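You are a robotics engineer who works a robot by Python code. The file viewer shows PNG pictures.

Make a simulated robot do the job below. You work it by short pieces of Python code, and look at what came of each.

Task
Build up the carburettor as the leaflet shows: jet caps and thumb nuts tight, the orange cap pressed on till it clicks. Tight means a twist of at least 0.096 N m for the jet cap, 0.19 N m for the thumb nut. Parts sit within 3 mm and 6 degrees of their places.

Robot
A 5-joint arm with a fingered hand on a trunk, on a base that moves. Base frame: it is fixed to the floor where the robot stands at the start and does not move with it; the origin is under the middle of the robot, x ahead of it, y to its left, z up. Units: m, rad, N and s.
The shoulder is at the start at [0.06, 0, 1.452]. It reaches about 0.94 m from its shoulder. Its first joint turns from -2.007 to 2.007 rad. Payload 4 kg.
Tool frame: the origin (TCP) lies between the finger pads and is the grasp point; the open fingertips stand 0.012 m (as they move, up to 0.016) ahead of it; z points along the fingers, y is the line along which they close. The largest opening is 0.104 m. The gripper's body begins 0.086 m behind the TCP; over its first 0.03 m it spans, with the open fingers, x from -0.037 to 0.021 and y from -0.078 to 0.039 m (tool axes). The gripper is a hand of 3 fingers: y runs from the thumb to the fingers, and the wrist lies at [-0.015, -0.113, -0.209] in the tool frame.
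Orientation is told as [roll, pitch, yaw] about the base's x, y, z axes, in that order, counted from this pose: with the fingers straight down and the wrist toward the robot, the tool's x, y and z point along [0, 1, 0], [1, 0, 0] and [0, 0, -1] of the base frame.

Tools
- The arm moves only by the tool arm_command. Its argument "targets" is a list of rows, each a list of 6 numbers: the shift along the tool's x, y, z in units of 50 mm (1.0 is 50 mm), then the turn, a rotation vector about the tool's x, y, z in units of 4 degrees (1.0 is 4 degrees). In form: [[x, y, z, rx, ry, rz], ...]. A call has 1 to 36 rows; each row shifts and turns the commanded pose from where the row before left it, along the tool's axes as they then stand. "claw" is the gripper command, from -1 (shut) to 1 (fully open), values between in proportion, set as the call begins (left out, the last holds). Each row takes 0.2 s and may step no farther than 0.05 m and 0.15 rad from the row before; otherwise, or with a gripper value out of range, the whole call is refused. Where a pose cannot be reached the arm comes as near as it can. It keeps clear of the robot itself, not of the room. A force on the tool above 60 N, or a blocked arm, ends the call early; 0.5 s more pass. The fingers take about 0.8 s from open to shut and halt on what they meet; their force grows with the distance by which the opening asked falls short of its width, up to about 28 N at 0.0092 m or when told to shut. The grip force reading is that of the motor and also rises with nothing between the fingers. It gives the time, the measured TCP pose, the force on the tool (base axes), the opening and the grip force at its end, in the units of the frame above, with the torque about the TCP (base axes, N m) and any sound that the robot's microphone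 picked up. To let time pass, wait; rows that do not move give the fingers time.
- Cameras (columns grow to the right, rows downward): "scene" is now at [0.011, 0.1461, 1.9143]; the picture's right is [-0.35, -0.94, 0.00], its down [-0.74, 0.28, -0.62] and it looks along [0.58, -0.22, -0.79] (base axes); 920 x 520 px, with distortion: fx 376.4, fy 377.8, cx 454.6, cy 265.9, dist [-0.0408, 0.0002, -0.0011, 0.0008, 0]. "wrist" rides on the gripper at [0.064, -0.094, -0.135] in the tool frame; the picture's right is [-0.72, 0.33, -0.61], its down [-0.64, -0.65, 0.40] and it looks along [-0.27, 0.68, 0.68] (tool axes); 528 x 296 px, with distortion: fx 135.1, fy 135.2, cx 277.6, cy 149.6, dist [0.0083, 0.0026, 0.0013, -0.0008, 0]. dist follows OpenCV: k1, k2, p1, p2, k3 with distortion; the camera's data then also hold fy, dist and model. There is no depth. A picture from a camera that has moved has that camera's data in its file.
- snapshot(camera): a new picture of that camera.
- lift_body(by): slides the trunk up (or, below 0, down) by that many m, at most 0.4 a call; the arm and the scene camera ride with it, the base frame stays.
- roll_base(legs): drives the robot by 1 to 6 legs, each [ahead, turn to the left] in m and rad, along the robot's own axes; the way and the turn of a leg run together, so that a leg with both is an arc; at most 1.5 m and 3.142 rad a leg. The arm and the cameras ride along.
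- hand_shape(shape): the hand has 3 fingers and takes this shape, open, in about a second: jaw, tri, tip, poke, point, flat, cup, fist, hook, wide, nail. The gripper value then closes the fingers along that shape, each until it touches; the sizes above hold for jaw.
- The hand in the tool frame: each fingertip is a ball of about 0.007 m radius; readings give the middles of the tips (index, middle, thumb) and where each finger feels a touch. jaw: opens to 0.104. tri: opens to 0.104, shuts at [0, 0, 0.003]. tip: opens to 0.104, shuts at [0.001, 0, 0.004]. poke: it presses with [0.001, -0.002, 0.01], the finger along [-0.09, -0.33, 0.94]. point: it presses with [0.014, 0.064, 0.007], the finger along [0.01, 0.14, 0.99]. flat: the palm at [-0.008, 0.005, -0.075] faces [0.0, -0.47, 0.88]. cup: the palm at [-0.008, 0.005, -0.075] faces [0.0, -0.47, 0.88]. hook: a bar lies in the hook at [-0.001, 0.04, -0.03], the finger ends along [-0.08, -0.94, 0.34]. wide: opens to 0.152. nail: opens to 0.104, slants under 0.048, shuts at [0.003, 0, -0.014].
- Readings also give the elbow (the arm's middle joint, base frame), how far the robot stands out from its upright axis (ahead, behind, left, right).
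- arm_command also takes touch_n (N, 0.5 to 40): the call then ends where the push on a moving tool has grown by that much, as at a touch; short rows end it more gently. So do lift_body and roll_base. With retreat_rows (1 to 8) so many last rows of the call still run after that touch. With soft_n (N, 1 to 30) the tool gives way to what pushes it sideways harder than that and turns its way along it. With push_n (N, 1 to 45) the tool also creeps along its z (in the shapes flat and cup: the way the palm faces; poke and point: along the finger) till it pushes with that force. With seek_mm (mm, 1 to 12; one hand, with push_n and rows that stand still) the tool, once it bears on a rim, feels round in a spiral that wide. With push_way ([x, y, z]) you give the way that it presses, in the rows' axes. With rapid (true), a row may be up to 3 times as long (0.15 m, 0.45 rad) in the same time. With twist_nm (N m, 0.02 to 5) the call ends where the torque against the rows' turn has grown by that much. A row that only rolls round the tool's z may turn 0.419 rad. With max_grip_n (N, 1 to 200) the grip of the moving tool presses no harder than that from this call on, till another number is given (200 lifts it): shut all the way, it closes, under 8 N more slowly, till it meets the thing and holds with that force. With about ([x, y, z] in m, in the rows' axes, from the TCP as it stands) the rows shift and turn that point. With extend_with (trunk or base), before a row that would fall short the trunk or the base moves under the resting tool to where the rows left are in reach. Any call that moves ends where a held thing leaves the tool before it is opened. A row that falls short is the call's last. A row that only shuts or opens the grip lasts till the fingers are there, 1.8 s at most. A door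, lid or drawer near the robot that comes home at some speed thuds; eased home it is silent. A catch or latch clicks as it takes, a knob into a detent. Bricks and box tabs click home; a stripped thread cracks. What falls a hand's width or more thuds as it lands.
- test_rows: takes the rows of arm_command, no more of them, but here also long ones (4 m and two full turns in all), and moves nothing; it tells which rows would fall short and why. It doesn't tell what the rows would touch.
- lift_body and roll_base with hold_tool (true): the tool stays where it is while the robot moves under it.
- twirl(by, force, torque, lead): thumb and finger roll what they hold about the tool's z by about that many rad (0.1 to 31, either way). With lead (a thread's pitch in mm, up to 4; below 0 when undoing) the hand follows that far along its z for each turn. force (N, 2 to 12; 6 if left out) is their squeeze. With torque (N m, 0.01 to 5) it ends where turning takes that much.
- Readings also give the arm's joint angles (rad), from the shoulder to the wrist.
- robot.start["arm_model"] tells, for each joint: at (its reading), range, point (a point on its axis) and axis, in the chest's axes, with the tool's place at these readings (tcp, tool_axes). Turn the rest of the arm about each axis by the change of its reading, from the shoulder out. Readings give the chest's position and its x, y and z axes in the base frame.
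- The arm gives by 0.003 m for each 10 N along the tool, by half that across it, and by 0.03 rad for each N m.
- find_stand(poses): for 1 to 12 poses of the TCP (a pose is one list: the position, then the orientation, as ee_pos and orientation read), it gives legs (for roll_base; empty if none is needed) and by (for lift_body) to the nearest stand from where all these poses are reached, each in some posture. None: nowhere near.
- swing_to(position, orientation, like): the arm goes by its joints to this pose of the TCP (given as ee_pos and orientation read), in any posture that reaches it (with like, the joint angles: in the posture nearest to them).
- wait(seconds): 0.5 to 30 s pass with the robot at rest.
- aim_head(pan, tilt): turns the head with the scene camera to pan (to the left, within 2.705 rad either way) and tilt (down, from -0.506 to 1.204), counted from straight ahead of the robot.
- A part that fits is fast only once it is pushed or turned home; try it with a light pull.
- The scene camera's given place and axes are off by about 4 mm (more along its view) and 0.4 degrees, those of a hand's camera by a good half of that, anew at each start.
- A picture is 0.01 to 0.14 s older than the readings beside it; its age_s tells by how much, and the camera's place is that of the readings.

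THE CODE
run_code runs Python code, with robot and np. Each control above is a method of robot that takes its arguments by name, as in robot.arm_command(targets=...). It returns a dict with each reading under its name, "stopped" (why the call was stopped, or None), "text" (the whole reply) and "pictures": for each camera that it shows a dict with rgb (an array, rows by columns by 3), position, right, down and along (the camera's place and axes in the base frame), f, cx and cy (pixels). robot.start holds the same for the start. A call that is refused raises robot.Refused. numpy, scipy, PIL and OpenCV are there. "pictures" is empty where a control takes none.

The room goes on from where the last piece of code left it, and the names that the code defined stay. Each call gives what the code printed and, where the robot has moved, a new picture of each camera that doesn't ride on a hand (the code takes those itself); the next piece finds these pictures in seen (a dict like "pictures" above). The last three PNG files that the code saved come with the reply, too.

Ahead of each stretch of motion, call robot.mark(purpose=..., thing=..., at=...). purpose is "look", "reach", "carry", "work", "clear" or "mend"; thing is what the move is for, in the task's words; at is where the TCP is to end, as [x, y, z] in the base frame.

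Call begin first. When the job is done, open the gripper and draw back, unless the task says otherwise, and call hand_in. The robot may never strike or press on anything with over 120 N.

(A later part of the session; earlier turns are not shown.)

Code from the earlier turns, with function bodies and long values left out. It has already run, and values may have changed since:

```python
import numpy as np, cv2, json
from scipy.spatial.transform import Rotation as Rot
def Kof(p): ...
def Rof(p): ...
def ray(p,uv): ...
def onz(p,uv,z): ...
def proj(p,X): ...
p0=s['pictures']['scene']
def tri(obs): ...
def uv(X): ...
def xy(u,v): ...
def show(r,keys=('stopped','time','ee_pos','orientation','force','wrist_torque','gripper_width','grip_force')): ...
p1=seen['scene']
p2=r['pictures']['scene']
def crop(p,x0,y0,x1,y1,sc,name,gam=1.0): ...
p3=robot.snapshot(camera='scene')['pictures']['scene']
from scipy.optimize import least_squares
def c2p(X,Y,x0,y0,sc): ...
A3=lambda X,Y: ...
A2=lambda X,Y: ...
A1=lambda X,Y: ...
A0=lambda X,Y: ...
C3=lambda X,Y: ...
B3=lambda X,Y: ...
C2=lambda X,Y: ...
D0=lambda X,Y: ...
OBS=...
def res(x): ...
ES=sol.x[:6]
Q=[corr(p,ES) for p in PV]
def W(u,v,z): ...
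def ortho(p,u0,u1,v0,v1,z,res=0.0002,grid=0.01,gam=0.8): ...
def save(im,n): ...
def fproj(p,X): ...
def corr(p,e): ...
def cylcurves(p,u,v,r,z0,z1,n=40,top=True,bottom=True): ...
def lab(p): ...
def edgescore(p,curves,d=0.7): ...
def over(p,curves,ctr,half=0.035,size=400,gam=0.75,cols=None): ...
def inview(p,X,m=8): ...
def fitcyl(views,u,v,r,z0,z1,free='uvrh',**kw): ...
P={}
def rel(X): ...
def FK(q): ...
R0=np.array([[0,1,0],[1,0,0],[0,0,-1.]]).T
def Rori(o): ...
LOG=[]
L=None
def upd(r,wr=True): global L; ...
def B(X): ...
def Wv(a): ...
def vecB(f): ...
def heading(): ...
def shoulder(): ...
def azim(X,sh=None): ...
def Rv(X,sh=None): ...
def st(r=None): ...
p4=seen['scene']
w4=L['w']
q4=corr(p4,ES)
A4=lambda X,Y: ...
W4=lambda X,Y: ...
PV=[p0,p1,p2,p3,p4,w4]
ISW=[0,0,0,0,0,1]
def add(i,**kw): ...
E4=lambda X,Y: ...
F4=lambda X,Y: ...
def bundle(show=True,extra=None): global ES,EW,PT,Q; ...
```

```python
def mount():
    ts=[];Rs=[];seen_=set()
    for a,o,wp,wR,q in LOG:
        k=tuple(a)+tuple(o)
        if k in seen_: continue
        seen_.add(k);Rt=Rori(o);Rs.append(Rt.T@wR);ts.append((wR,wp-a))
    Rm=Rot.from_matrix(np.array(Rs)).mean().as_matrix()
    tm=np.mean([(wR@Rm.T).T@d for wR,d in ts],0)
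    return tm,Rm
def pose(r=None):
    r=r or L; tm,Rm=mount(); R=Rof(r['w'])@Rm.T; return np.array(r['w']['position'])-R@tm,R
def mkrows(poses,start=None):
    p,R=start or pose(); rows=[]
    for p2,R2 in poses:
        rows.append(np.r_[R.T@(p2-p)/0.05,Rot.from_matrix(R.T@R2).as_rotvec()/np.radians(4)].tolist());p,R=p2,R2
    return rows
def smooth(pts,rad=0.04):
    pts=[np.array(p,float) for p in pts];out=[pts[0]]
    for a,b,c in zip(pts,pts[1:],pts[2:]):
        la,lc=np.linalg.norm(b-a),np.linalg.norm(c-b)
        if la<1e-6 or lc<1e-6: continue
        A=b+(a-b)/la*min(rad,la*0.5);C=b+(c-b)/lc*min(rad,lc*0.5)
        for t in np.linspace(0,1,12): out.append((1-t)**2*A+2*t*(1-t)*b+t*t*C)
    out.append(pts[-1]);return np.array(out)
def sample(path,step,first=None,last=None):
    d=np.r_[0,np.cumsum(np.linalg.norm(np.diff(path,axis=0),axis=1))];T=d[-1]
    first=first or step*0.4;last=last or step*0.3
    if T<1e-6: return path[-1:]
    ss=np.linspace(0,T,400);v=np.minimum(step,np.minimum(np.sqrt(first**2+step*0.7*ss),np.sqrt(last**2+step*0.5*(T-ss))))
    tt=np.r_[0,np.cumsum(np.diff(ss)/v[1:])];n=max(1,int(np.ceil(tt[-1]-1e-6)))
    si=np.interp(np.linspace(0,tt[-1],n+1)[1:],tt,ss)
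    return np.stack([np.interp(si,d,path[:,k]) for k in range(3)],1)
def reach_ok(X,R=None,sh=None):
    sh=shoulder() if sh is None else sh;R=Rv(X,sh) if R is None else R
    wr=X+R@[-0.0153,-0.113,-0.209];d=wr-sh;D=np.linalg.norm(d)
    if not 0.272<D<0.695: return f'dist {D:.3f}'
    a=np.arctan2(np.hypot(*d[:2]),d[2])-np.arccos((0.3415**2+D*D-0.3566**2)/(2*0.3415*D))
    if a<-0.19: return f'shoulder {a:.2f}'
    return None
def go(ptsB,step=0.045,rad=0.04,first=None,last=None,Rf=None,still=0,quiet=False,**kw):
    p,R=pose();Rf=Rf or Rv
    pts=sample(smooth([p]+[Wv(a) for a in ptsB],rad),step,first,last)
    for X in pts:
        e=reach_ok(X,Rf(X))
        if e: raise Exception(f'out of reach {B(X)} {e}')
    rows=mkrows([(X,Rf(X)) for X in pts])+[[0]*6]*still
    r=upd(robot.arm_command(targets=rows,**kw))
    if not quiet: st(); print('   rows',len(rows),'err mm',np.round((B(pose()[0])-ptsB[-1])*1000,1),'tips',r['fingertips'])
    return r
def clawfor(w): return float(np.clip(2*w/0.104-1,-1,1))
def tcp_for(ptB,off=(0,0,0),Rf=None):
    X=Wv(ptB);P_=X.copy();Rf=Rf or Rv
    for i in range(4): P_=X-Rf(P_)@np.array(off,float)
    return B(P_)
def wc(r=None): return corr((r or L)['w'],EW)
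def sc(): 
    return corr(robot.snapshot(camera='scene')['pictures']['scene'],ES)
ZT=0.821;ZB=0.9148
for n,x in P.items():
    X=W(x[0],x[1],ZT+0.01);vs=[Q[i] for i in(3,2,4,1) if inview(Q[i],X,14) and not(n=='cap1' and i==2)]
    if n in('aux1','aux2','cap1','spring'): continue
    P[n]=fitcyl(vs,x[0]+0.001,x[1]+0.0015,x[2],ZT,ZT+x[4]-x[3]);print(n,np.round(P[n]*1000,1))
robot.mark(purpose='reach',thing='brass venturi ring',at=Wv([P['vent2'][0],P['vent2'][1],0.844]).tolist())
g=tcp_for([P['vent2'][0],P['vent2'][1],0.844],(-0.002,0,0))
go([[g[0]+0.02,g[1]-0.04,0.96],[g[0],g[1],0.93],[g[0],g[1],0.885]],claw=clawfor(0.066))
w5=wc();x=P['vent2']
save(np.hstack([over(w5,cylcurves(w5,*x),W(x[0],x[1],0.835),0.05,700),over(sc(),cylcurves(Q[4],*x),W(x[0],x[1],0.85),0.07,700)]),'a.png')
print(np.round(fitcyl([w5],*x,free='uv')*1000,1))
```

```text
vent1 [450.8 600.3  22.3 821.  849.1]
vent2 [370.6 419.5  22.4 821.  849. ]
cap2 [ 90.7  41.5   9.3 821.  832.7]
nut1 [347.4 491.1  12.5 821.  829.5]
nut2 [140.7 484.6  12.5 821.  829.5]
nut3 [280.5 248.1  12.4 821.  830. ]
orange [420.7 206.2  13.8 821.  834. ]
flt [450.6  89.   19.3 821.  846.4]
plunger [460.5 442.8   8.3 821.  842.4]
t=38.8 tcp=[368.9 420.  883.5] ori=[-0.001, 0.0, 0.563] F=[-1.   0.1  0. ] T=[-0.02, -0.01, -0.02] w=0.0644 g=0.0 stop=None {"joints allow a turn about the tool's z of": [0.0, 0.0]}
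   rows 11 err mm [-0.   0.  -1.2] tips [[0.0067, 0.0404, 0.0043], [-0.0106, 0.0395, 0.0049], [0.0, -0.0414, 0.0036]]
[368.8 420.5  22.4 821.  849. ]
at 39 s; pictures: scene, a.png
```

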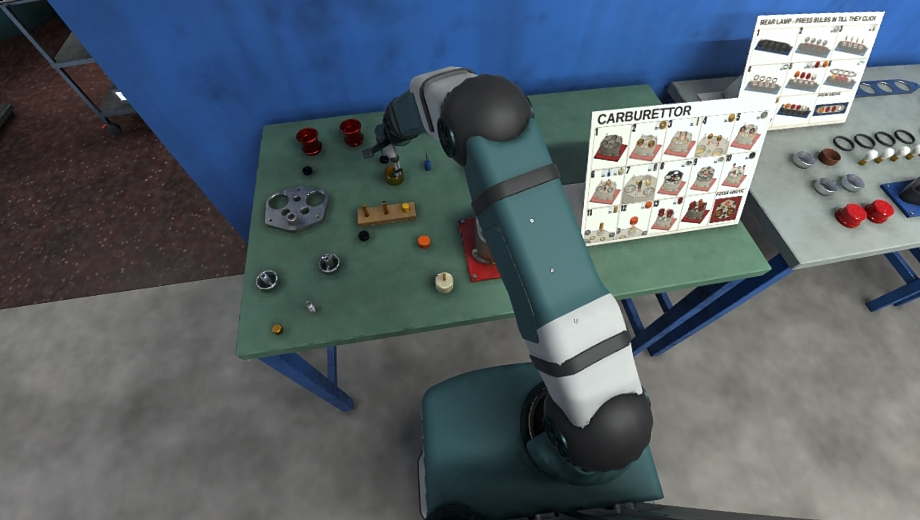

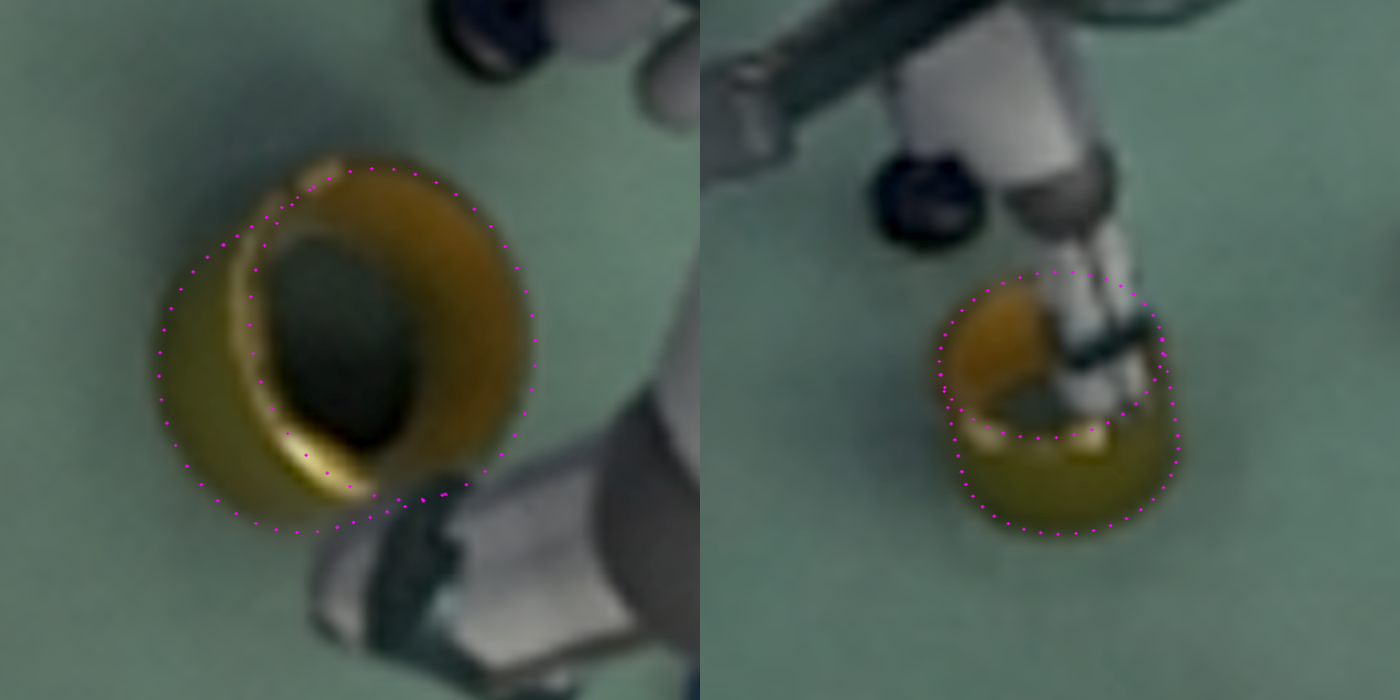

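```python
WV=[(w5,'vent2 hover')]
g=tcp_for([0.370,0.420,0.8455],(-0.002,0,0))
go([g],step=0.02)
wa=wc()
r=upd(robot.arm_command(targets=[[0]*6],claw=-1,max_grip_n=14));st();print(r['fingertips'],B(pose()[0]))
wb=wc();x=P['vent2']
save(np.hstack([over(w_,cylcurves(w_,*x),W(x[0],x[1],0.835),0.05,700) for w_ in(wa,wb)]),'a.png')
for w_ in(wa,wb): print(np.round(fitcyl([w_],*x,free='uv')*1000,1))
qs=sc();print(np.round(fitcyl([qs],*x,free='uv')*1000,1))
```

```text
t=39.9 tcp=[369.3 422.  845.8] ori=[-0.001, 0.0, 0.563] F=[ 0.4 -0.5 -0.1] T=[-0.01, -0.02, 0.0] w=0.0644 g=0.1 stop=None {"joints allow a turn about the tool's z of": [0.0, 0.0]}
   rows 4 err mm [0.9 0.6 1. ] tips [[0.0067, 0.0404, 0.0043], [-0.0106, 0.0395, 0.0049], [0.0, -0.0414, 0.0036]]
t=41.6 tcp=[369.3 421.7 845.9] ori=[-0.001, 0.0, 0.563] F=[-0.3 -0.1  0. ] T=[0.03, -0.03, -0.01] w=0.041 g=13.7 stop=None {'mean force': [0.11, 0.18, 0.17], 'touch': [[0.0061, 0.0231, 0.0048], [-0.0104, 0.0226, 0.0045], [-0.0003, -0.0242, 0.0036]], "joints allow a turn about the tool's z of": [0.0, 0.0]}
[[0.0062, 0.0278, 0.0031], [-0.011, 0.0275, 0.0044], [0.0002, -0.0289, 0.0022]] [0.3691 0.4199 0.8464]
[370.1 420.8  22.4 821.  849. ]
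[371.4 419.   22.4 821.  849. ]
[371.3 416.7  22.4 821.  849. ]
at 42 s; pictures: scene, a.png
```

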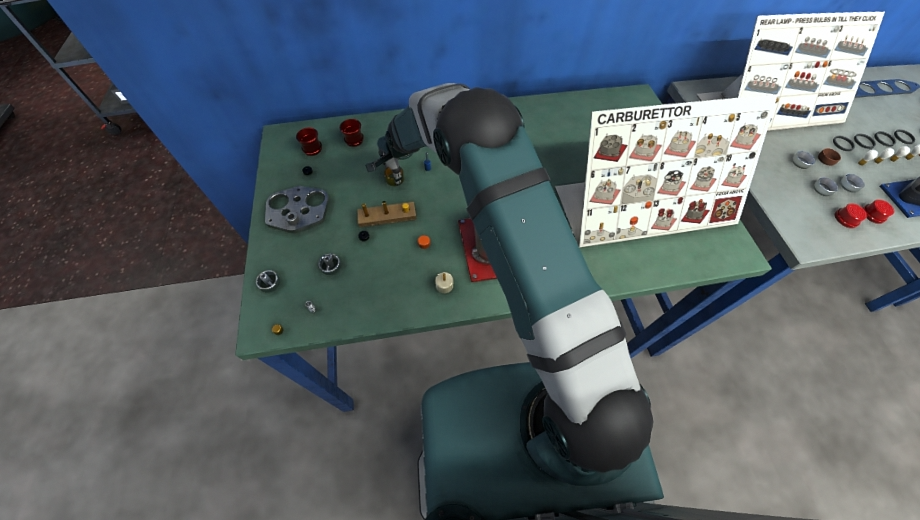

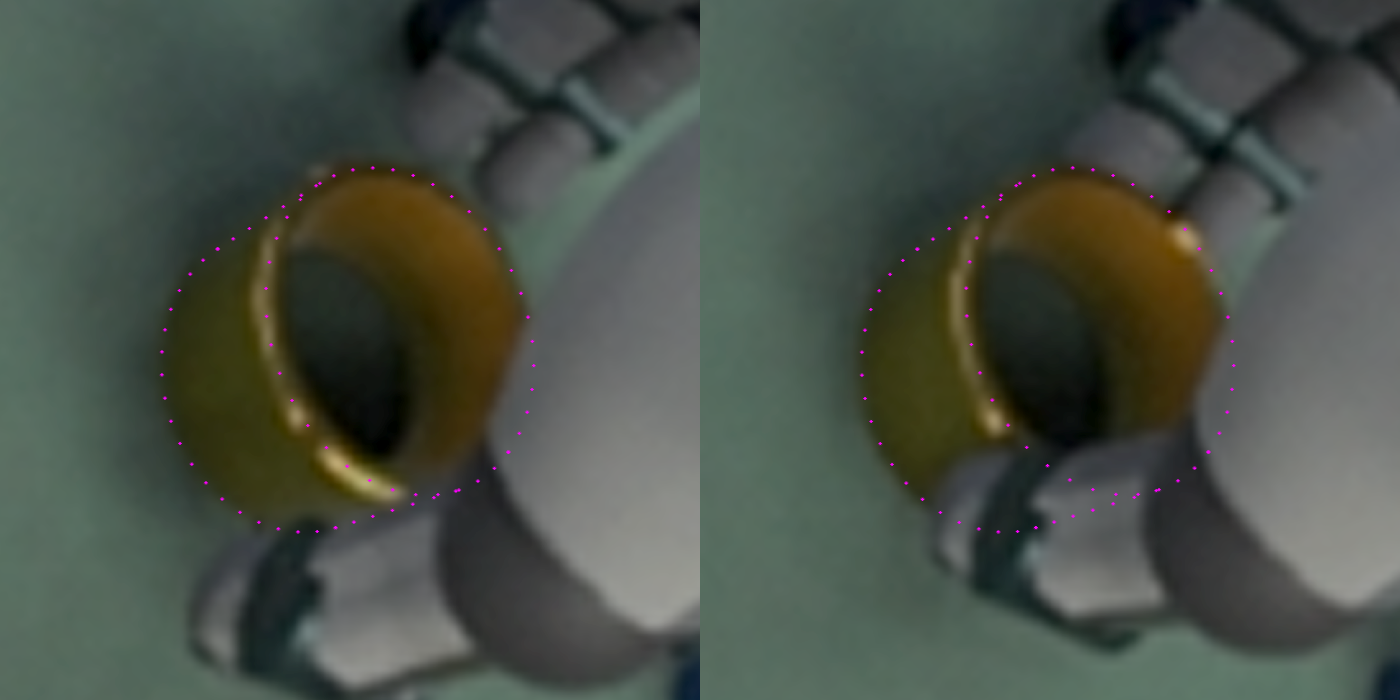

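```python
HOLE=dict(barL=(0.5649,0.1509),barR=(0.6569,0.1510),jetL=(0.5869,0.1868),jetR=(0.6348,0.1870),pump=(0.6109,0.1469),bowl=(0.6110,0.2157),studL=(0.5530,0.2086),studR=(0.6689,0.2088),studF=(0.6108,0.1167))
HR=dict(barL=0.025,barR=0.025,jetL=0.0058,jetR=0.0058,pump=0.0097,bowl=0.0213)
def bodycurves(p,z=None):
    z=z or ZB;c=[]
    for n,r_ in HR.items(): c+=cylcurves(p,*HOLE[n],r_,z,z,n=int(16+r_*1200))
    for n in('studL','studR','studF'): c+=cylcurves(p,*HOLE[n],0.003,z,0.9438,n=10)
    return c
def heldcyl(p,off,r_,zb,zt):
    X,R=pose();c=B(X+R@[off[0],off[1],0]);return cylcurves(p,c[0],c[1],r_,c[2]-zb,c[2]-zt)
def look(ctrB,held=None,half=0.07,name='a.png',extra=None,z=None,scene=True):
    ims=[]
    for p in ((wc(),sc()) if scene else (wc(),)):
        c=bodycurves(p,z);cols=[(255,0,255)]*len(c)
        if held: h=heldcyl(p,*held);c+=h;cols+=[(0,255,255)]*len(h)
        if extra: h=extra(p);c+=h;cols+=[(255,255,0)]*len(h)
        ims.append(over(p,c,Wv(ctrB),half,800,cols=cols))
    save(np.hstack(ims),name)
off=(-0.002,0,0)
robot.mark(purpose='carry',thing='brass venturi ring',at=W(*HOLE['barL'],0.929).tolist())
c=B(pose()[0]);g=tcp_for([*HOLE['barL'],0.950],off)
go([[c[0],c[1],0.93],[g[0]-0.05,g[1]+0.06,0.995],[g[0],g[1],0.995],g])
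look([0.58,0.16,0.92],(off,0.0224,0.0254,-0.0026))
```

```text
t=44.4 tcp=[560.2 149.7 948.5] ori=[0.005, -0.004, 0.271] F=[-0.5  0.2 -0.9] T=[0.01, -0.05, 0.0] w=0.0401 g=13.8 stop=None {'touch': [[0.0063, 0.0231, 0.0045], [-0.0104, 0.022, 0.0039], [0.0006, -0.0238, 0.0025]], "joints allow a turn about the tool's z of": [0.0, 0.0]}
   rows 12 err mm [-2.  -0.  -0.2] tips [[0.0062, 0.0278, 0.0031], [-0.011, 0.0275, 0.0044], [0.0002, -0.0289, 0.0022]]
at 44 s; pictures: scene, a.png
```

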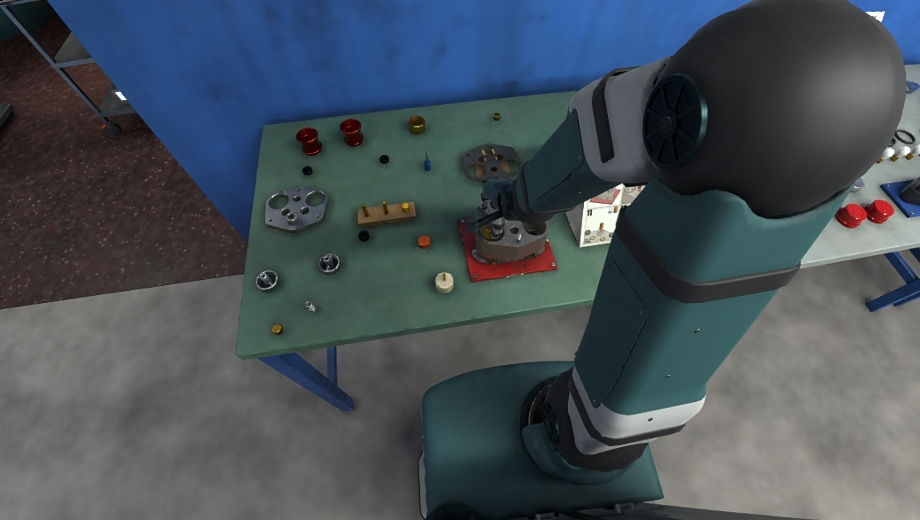

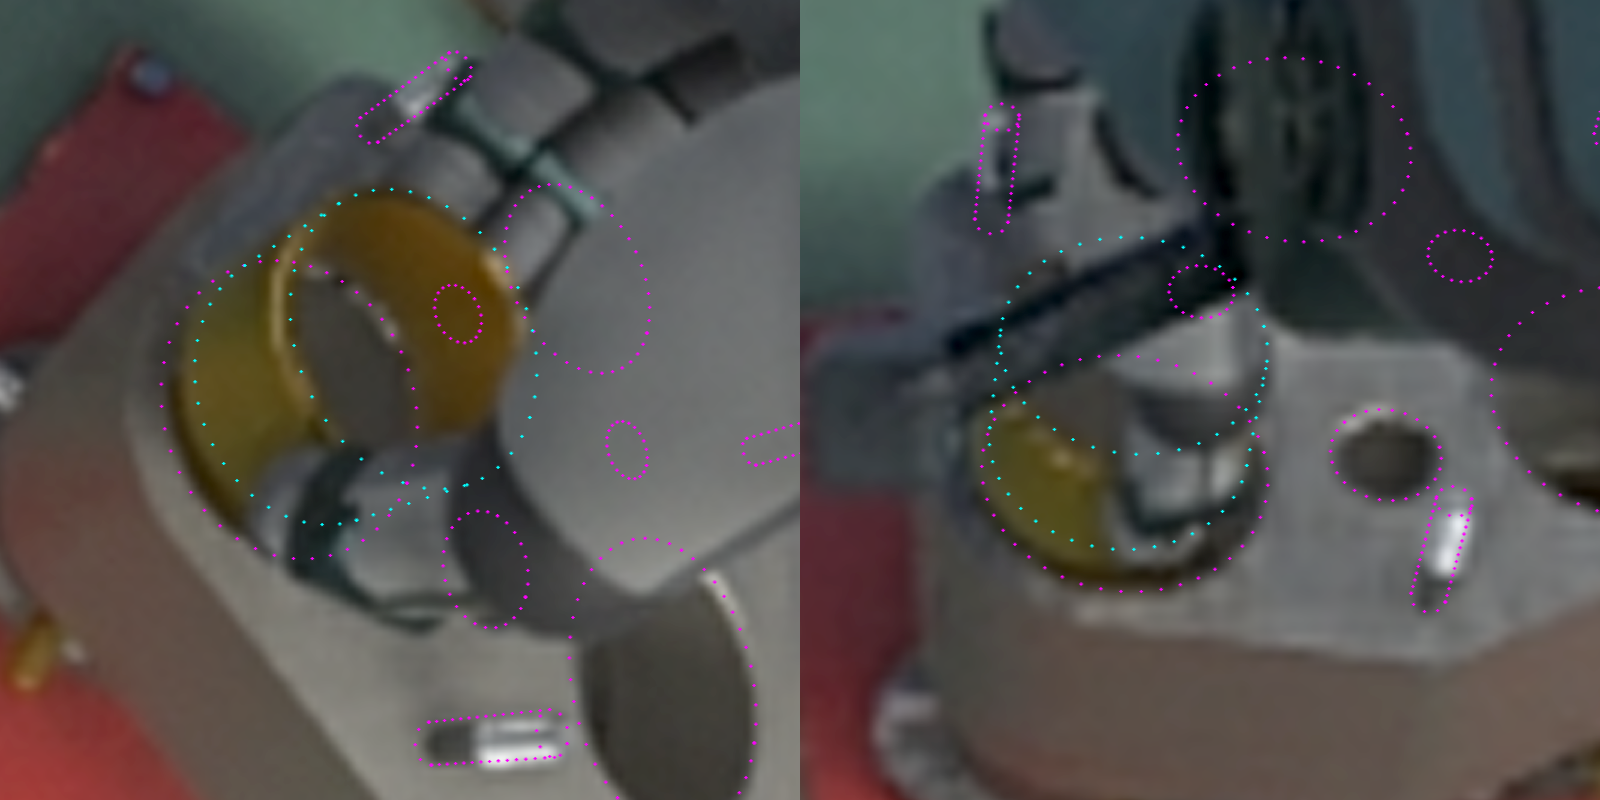

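```python
wn=wc()
def wcrop(p,x0=195,y0=130,x1=285,y1=215,sc_=9,gam=0.7):
    c=cv2.resize(np.ascontiguousarray(p['rgb'][y0:y1,x0:x1]),None,fx=sc_,fy=sc_,interpolation=cv2.INTER_CUBIC);c=(255*(c/255.)**gam).astype(np.uint8)
    for a in range(0,c.shape[1],sc_*10):
        for b in range(0,c.shape[0],sc_*10): cv2.circle(c,(a,b),2,(255,0,255),-1)
    return c
save(np.hstack([wcrop(wb),wcrop(wn)]),'a.png')
print(wn['age_s'],wb['age_s'],B(pose()[0]),mount())
for a,o,wp,wR,q in LOG:
    tm,Rm=mount();R=wR@Rm.T;print(np.round((wp-R@tm-a)*1000,1),np.round(Rot.from_matrix(R@Rori(o).T).as_rotvec(),4),np.round(Rot.from_matrix(R@R0.T).as_euler('xyz'),4))
```

```text
0.052 0.025 [0.5609 0.1509 0.9498] (array([ 0.0641, -0.0947, -0.1359]), array([[-0.7193, -0.6407, -0.2684],
       [ 0.326 , -0.6526,  0.684 ],
       [-0.6134,  0.4045,  0.6783]]))
[-0.6  0.1 -1.4] [0.0019 0.0001 0.0009] [ 0.0025  0.0002 -2.4221]
[ 0.3 -1.1 -0.3] [-0.0015 -0.0019  0.0001] [ 0.002  -0.0051 -1.1159]
[ 0.7 -0.1 -0.1] [ 0.0004 -0.002  -0.0005] [-0.0012 -0.003   0.3205]
[ 0.7 -0.1 -0.1] [-0.0005  0.0008  0.0013] [-0.0012 -0.0021  0.3223]
[-0.5  0.1 -0.1] [-0.0004  0.0001  0.0004] [-0.0013  0.0003  0.5634]
[-1.9 -0.2  0.4] [-0.0003 -0.0001 -0.0024] [-0.0013  0.      0.5606]
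[-2.  -0.3  0.3] [ 0.0001 -0.0004 -0.0025] [-0.0012 -0.0004  0.5605]
[ 1.3 -0.4  1.3] [0.0011 0.0023 0.0027] [ 0.0066 -0.0021  0.2737]
at 44 s; pictures: a.png
```

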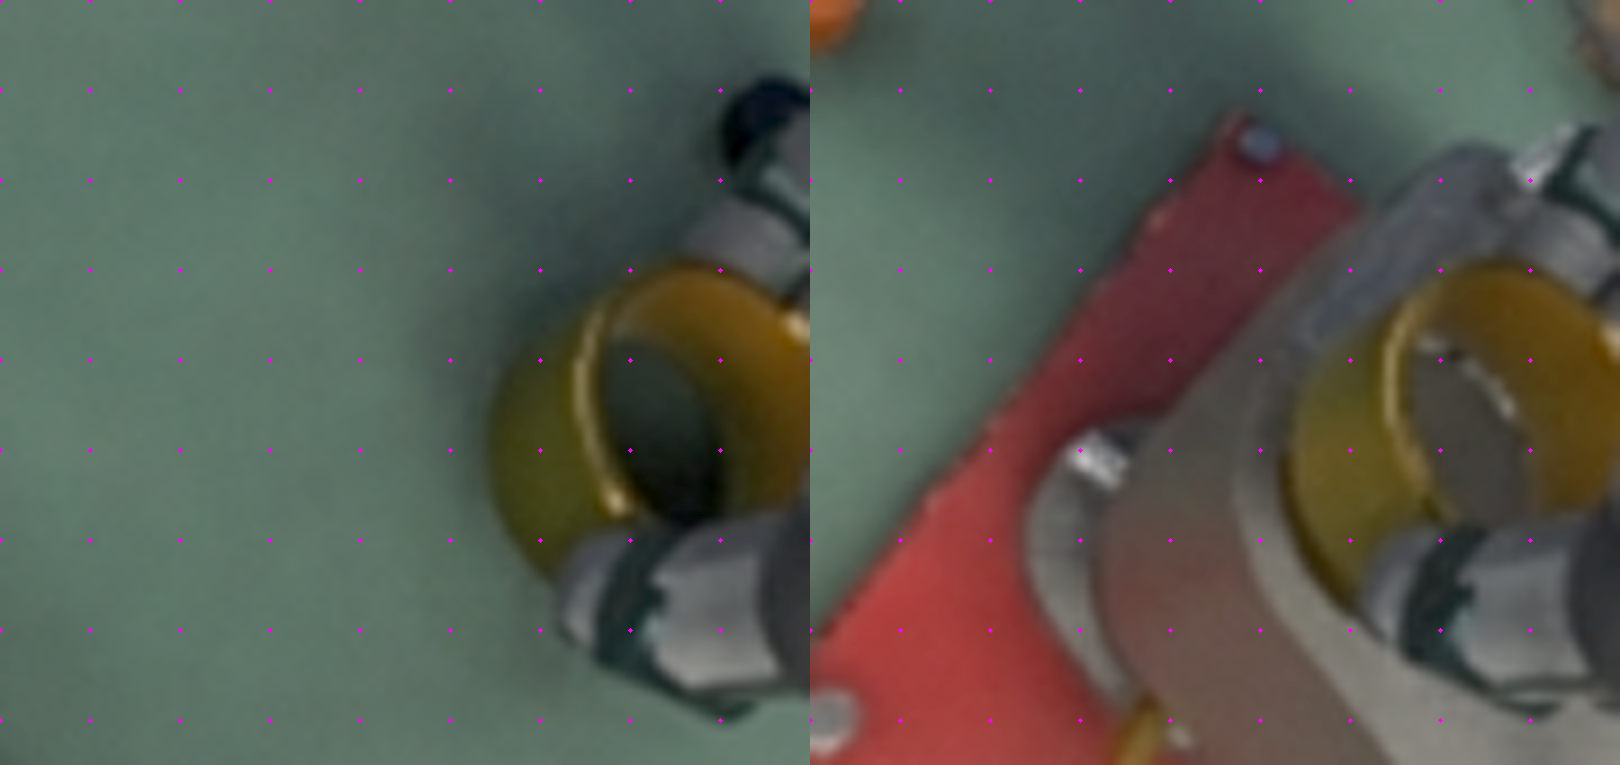

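```python
def pose(r=None):
    r=r or L; tm,Rm=mount(); R=Rof(r['w'])@Rm.T; X=np.array(r['w']['position'])-R@tm
    R=Rot.from_matrix(np.array([R,Rori(r['orientation'])])).mean().as_matrix()
    return (X+np.array(r['ee_pos']))/2,R
g=tcp_for([*HOLE['barL'],0.9290],off)
go([[g[0],g[1],0.9445],g],step=0.005,rad=0.002,touch_n=4,still=2)
look([0.58,0.16,0.92],(off,0.0224,0.0254,-0.0026))
```

```text
t=45.8 tcp=[563.7 151.6 939.5] ori=[-0.005, -0.001, 0.281] F=[-0.2 -0.3 -0.2] T=[-0.02, -0.03, -0.01] w=0.0401 g=13.7 stop=stopped in row 5: the force on the tool changed by as much as was asked; the commanded pose now lies on the row's line, as far along as the tool got {'touch': [[0.0059, 0.0228, 0.0043], [-0.0107, 0.0221, 0.0036], [0.0006, -0.0236, 0.0035]], "joints allow a turn about the tool's z of": [0.0, 0.0], 'stopped in row 5': "the force on the tool changed by as much as was asked; the commanded pose now lies on the row's line, as far along as the tool got"}
   rows 8 err mm [ 0.8  0.7 10.4] tips [[0.0062, 0.0278, 0.0031], [-0.0109, 0.0256, 0.0036], [0.0012, -0.0291, 0.0026]]
at 46 s; pictures: scene, a.png
```

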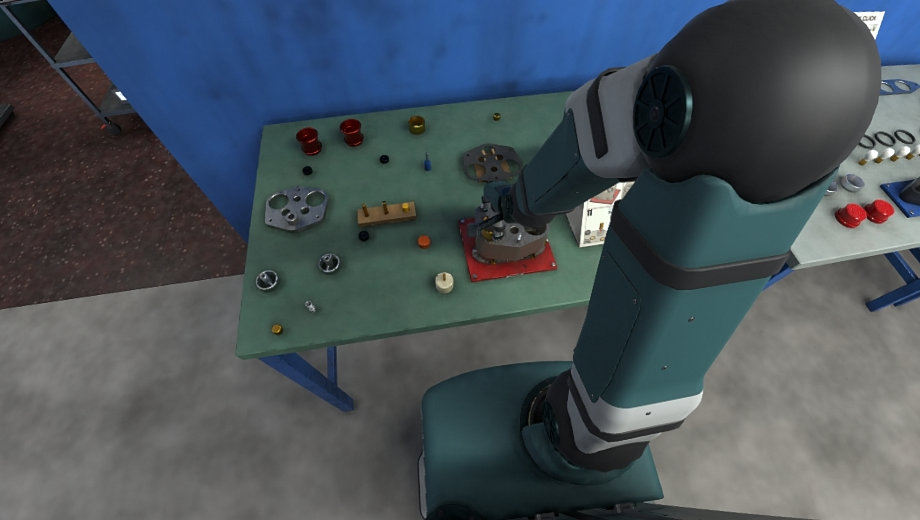

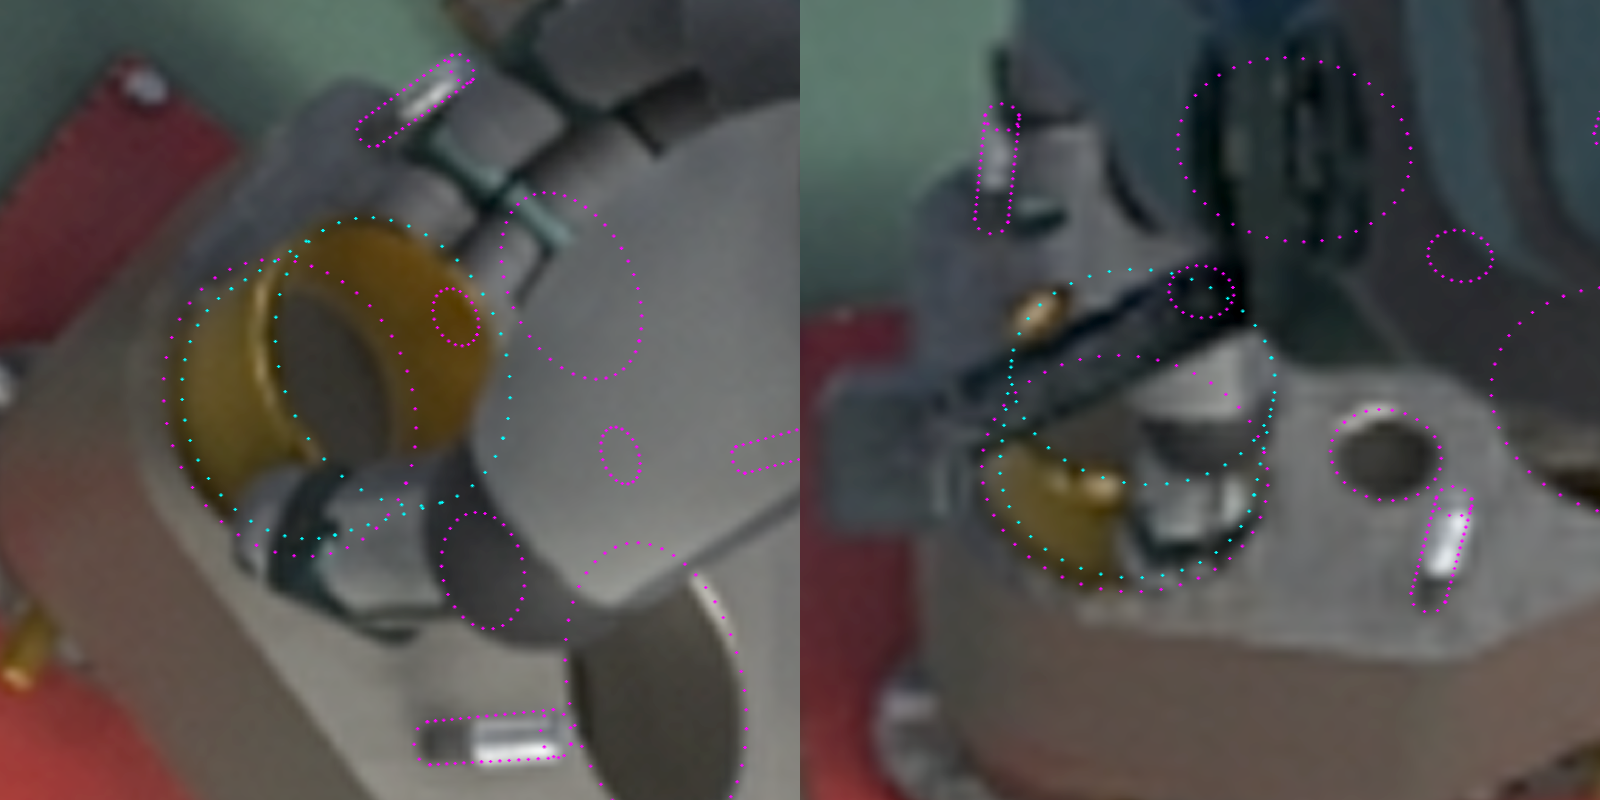

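```python
r=upd(robot.arm_command(targets=[[0]*6]*3,push_n=3,seek_mm=2));st();print(r['fingertips'],B(pose()[0]))
look([0.58,0.16,0.92],(off,0.0224,0.0254,-0.0026))
```

```text
t=64.9 tcp=[564.2 151.8 928.6] ori=[-0.005, -0.003, 0.28] F=[-1.9  0.1  4.7] T=[0.09, 0.0, 0.02] w=0.0394 g=13.9 stop=None {'mean force': [-0.15, -0.22, 0.58], 'touch': [[0.0061, 0.024, 0.0059], [-0.0087, 0.0213, 0.0043], [0.0008, -0.0267, 0.0043]], "joints allow a turn about the tool's z of": [0.0, 0.0], 'the tool went since the first touch': [0.0004, -0.0007, 0.0]}
[[0.0062, 0.0278, 0.0031], [-0.0109, 0.0256, 0.0036], [0.001, -0.029, 0.0028]] [0.5644 0.1516 0.9281]
at 65 s; pictures: scene, a.png
```

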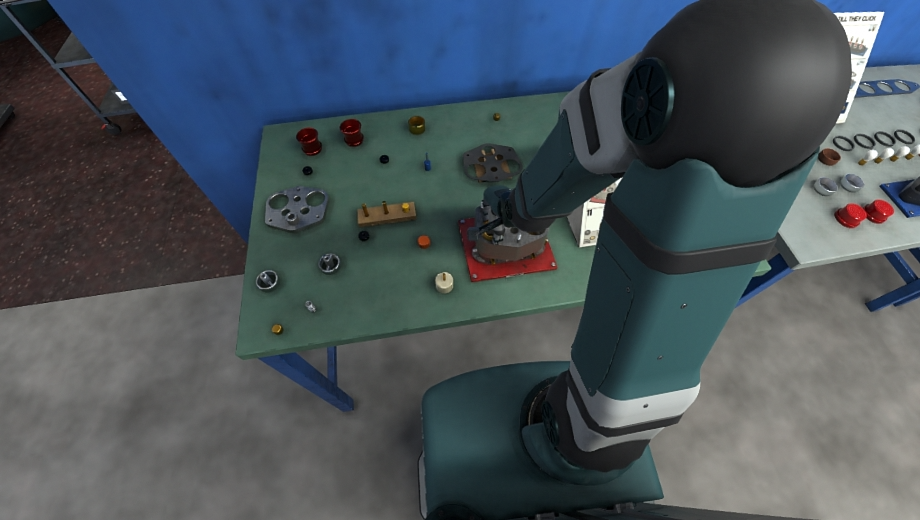

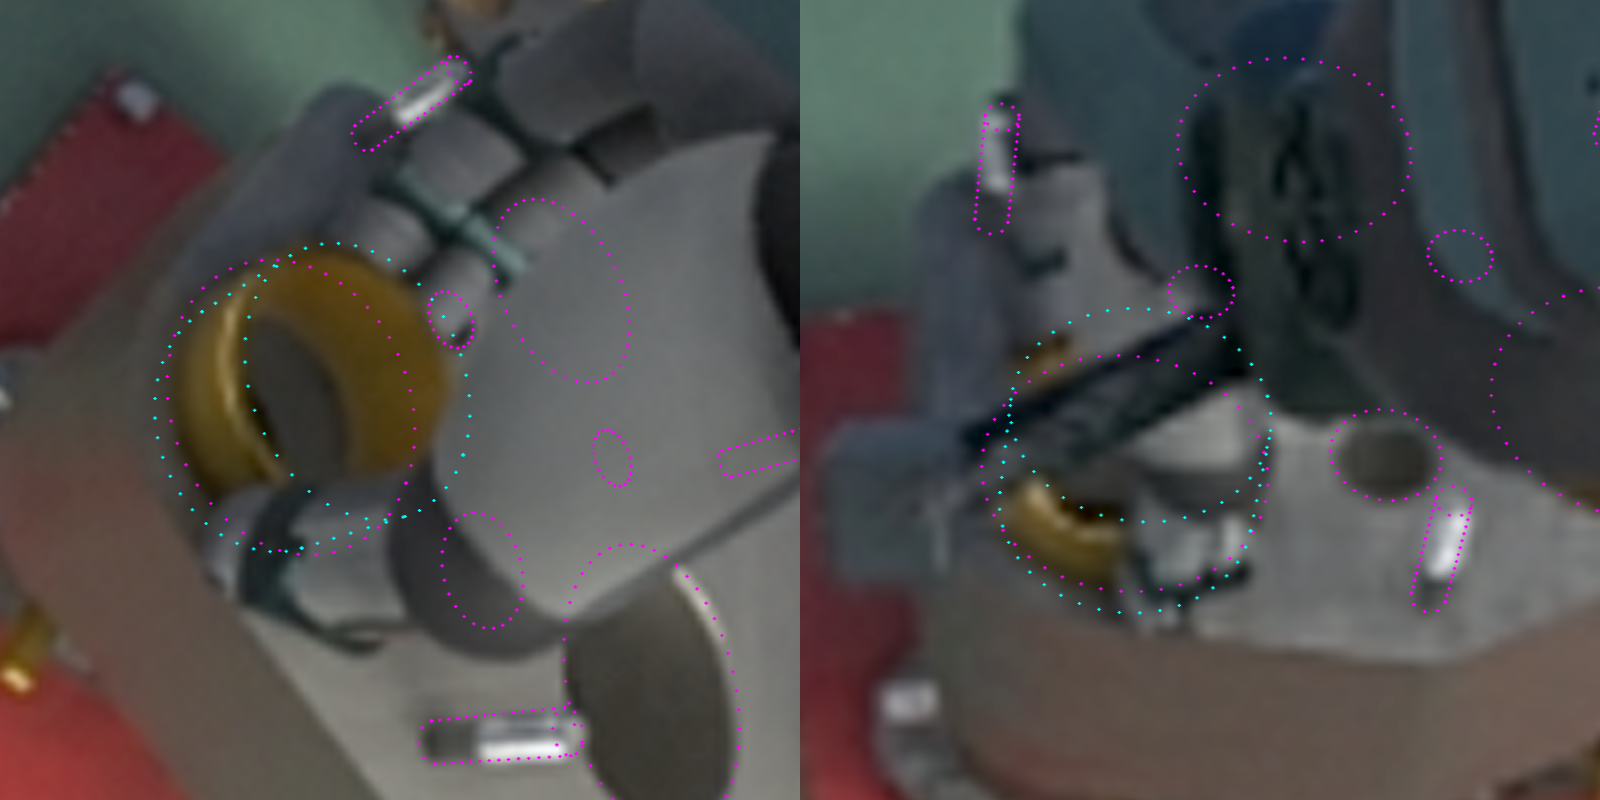

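```python
robot.mark(purpose='clear',thing='brass venturi ring',at=W(0.564,0.151,1.0).tolist())
c=B(pose()[0])
go([[c[0]-0.001,c[1],c[2]+0.0015]],claw=clawfor(0.058),still=2)
go([[c[0],c[1],0.995]])
look([0.59,0.16,0.91])
```

```text
t=66.0 tcp=[563.8 151.5 928.4] ori=[0.001, 0.001, 0.273] F=[ 1.  -1.3  1.8] T=[0.02, -0.03, 0.04] w=0.0611 g=0.0 stop=None {'mean force': [-0.87, 0.03, 2.81], 'touch': [None, [-0.0097, 0.0378, 0.0123], None], "joints allow a turn about the tool's z of": [0.0, 0.0]}
   rows 3 err mm [ 0.8 -0.6 -1.6] tips [[0.0058, 0.0386, 0.0039], [-0.0107, 0.0392, 0.004], [-0.0003, -0.038, 0.004]]
t=67.1 tcp=[563.5 151.5 994.5] ori=[0.001, 0.003, 0.273] F=[-0.5  0.1 -0.5] T=[0.02, -0.04, -0.03] w=0.0589 g=0.0 stop=None {"joints allow a turn about the tool's z of": [0.0, 0.0]}
   rows 3 err mm [-0.7 -0.4 -0.2] tips [[0.0066, 0.0363, 0.0035], [-0.0115, 0.0359, 0.0041], [0.0001, -0.037, 0.0036]]
at 67 s; pictures: scene, a.png
```

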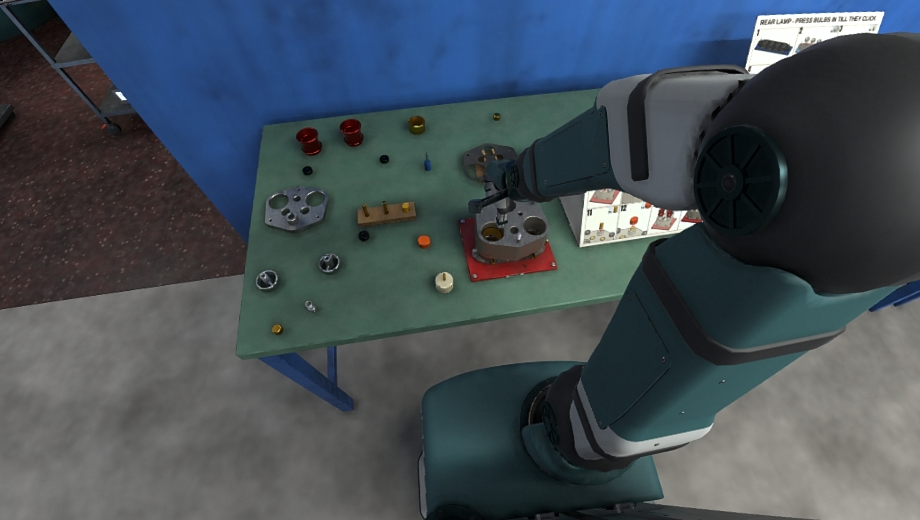

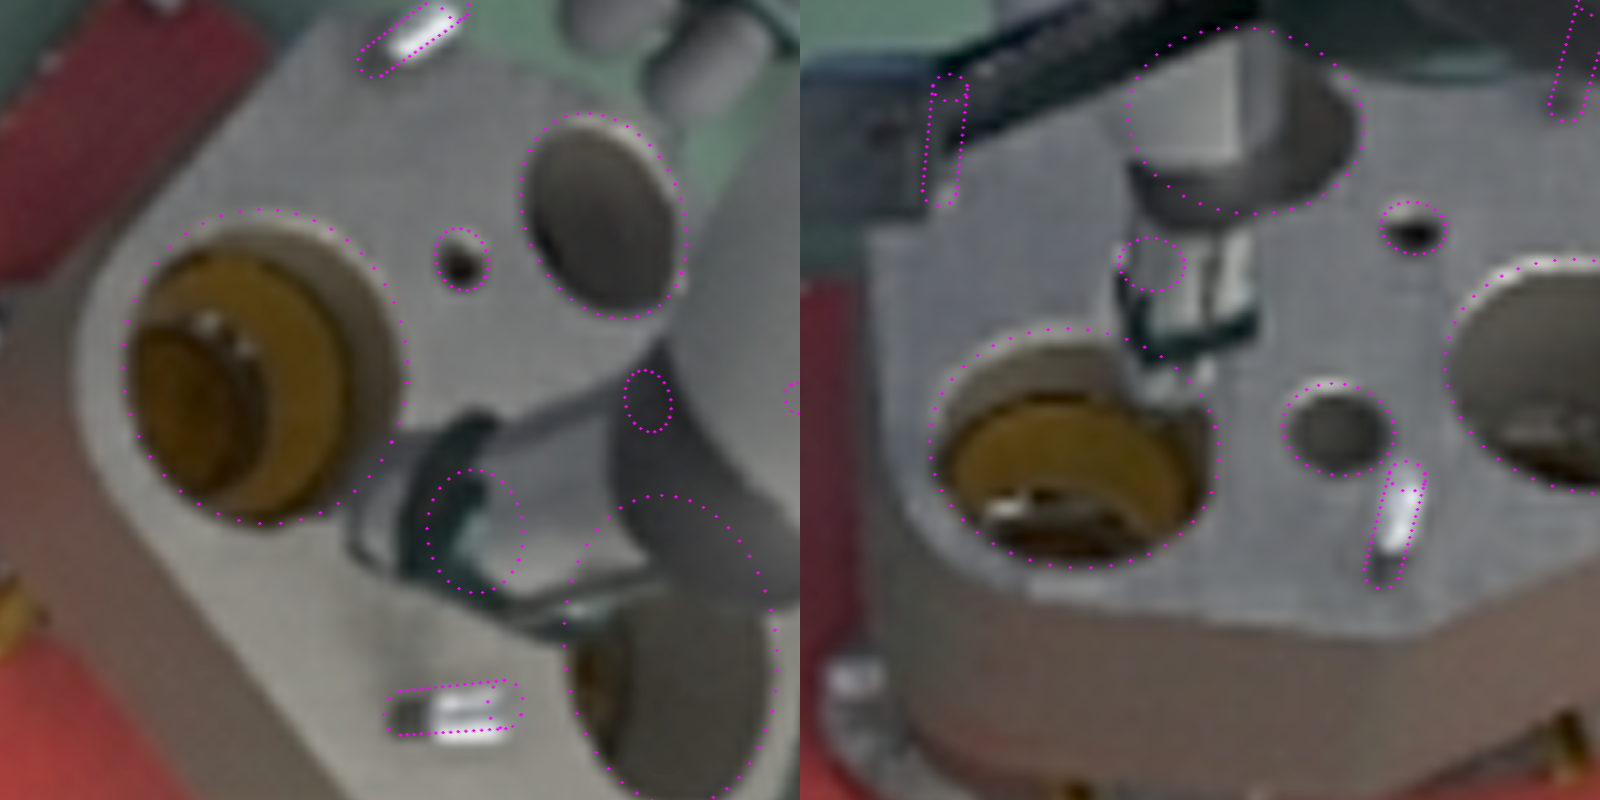

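```python
w6=L['w'];wq=wc();sq=sc()
for z in (0.905,0.9,0.895,0.89):
    print(z,np.round(fitcyl([wq,sq],*HOLE['barL'],0.0226,z,z,free='uv')*1000,1),[round(edgescore(p,cylcurves(p,*HOLE['barL'],0.0226,z,z)),2) for p in(wq,sq)])
ex=lambda p:sum([cylcurves(p,*HOLE['barL'],0.0226,z,z) for z in(0.8985,)],[])
look([0.575,0.16,0.91],half=0.05,extra=ex,name='b.png')
crop(w6,170,140,300,250,11,'a.png',0.7)
```

```text
0.905 [566.7 155.3  22.6 905.  905. ] [np.float32(2.51), np.float32(2.39)]
0.9 [567.1 157.2  22.6 900.  900. ] [np.float32(2.37), np.float32(2.57)]
0.895 [564.7 151.1  22.6 895.  895. ] [np.float32(2.51), np.float32(2.63)]
0.89 [569.3 156.3  22.6 890.  890. ] [np.float32(2.39), np.float32(2.0)]
at 67 s; pictures: b.png, a.png
```

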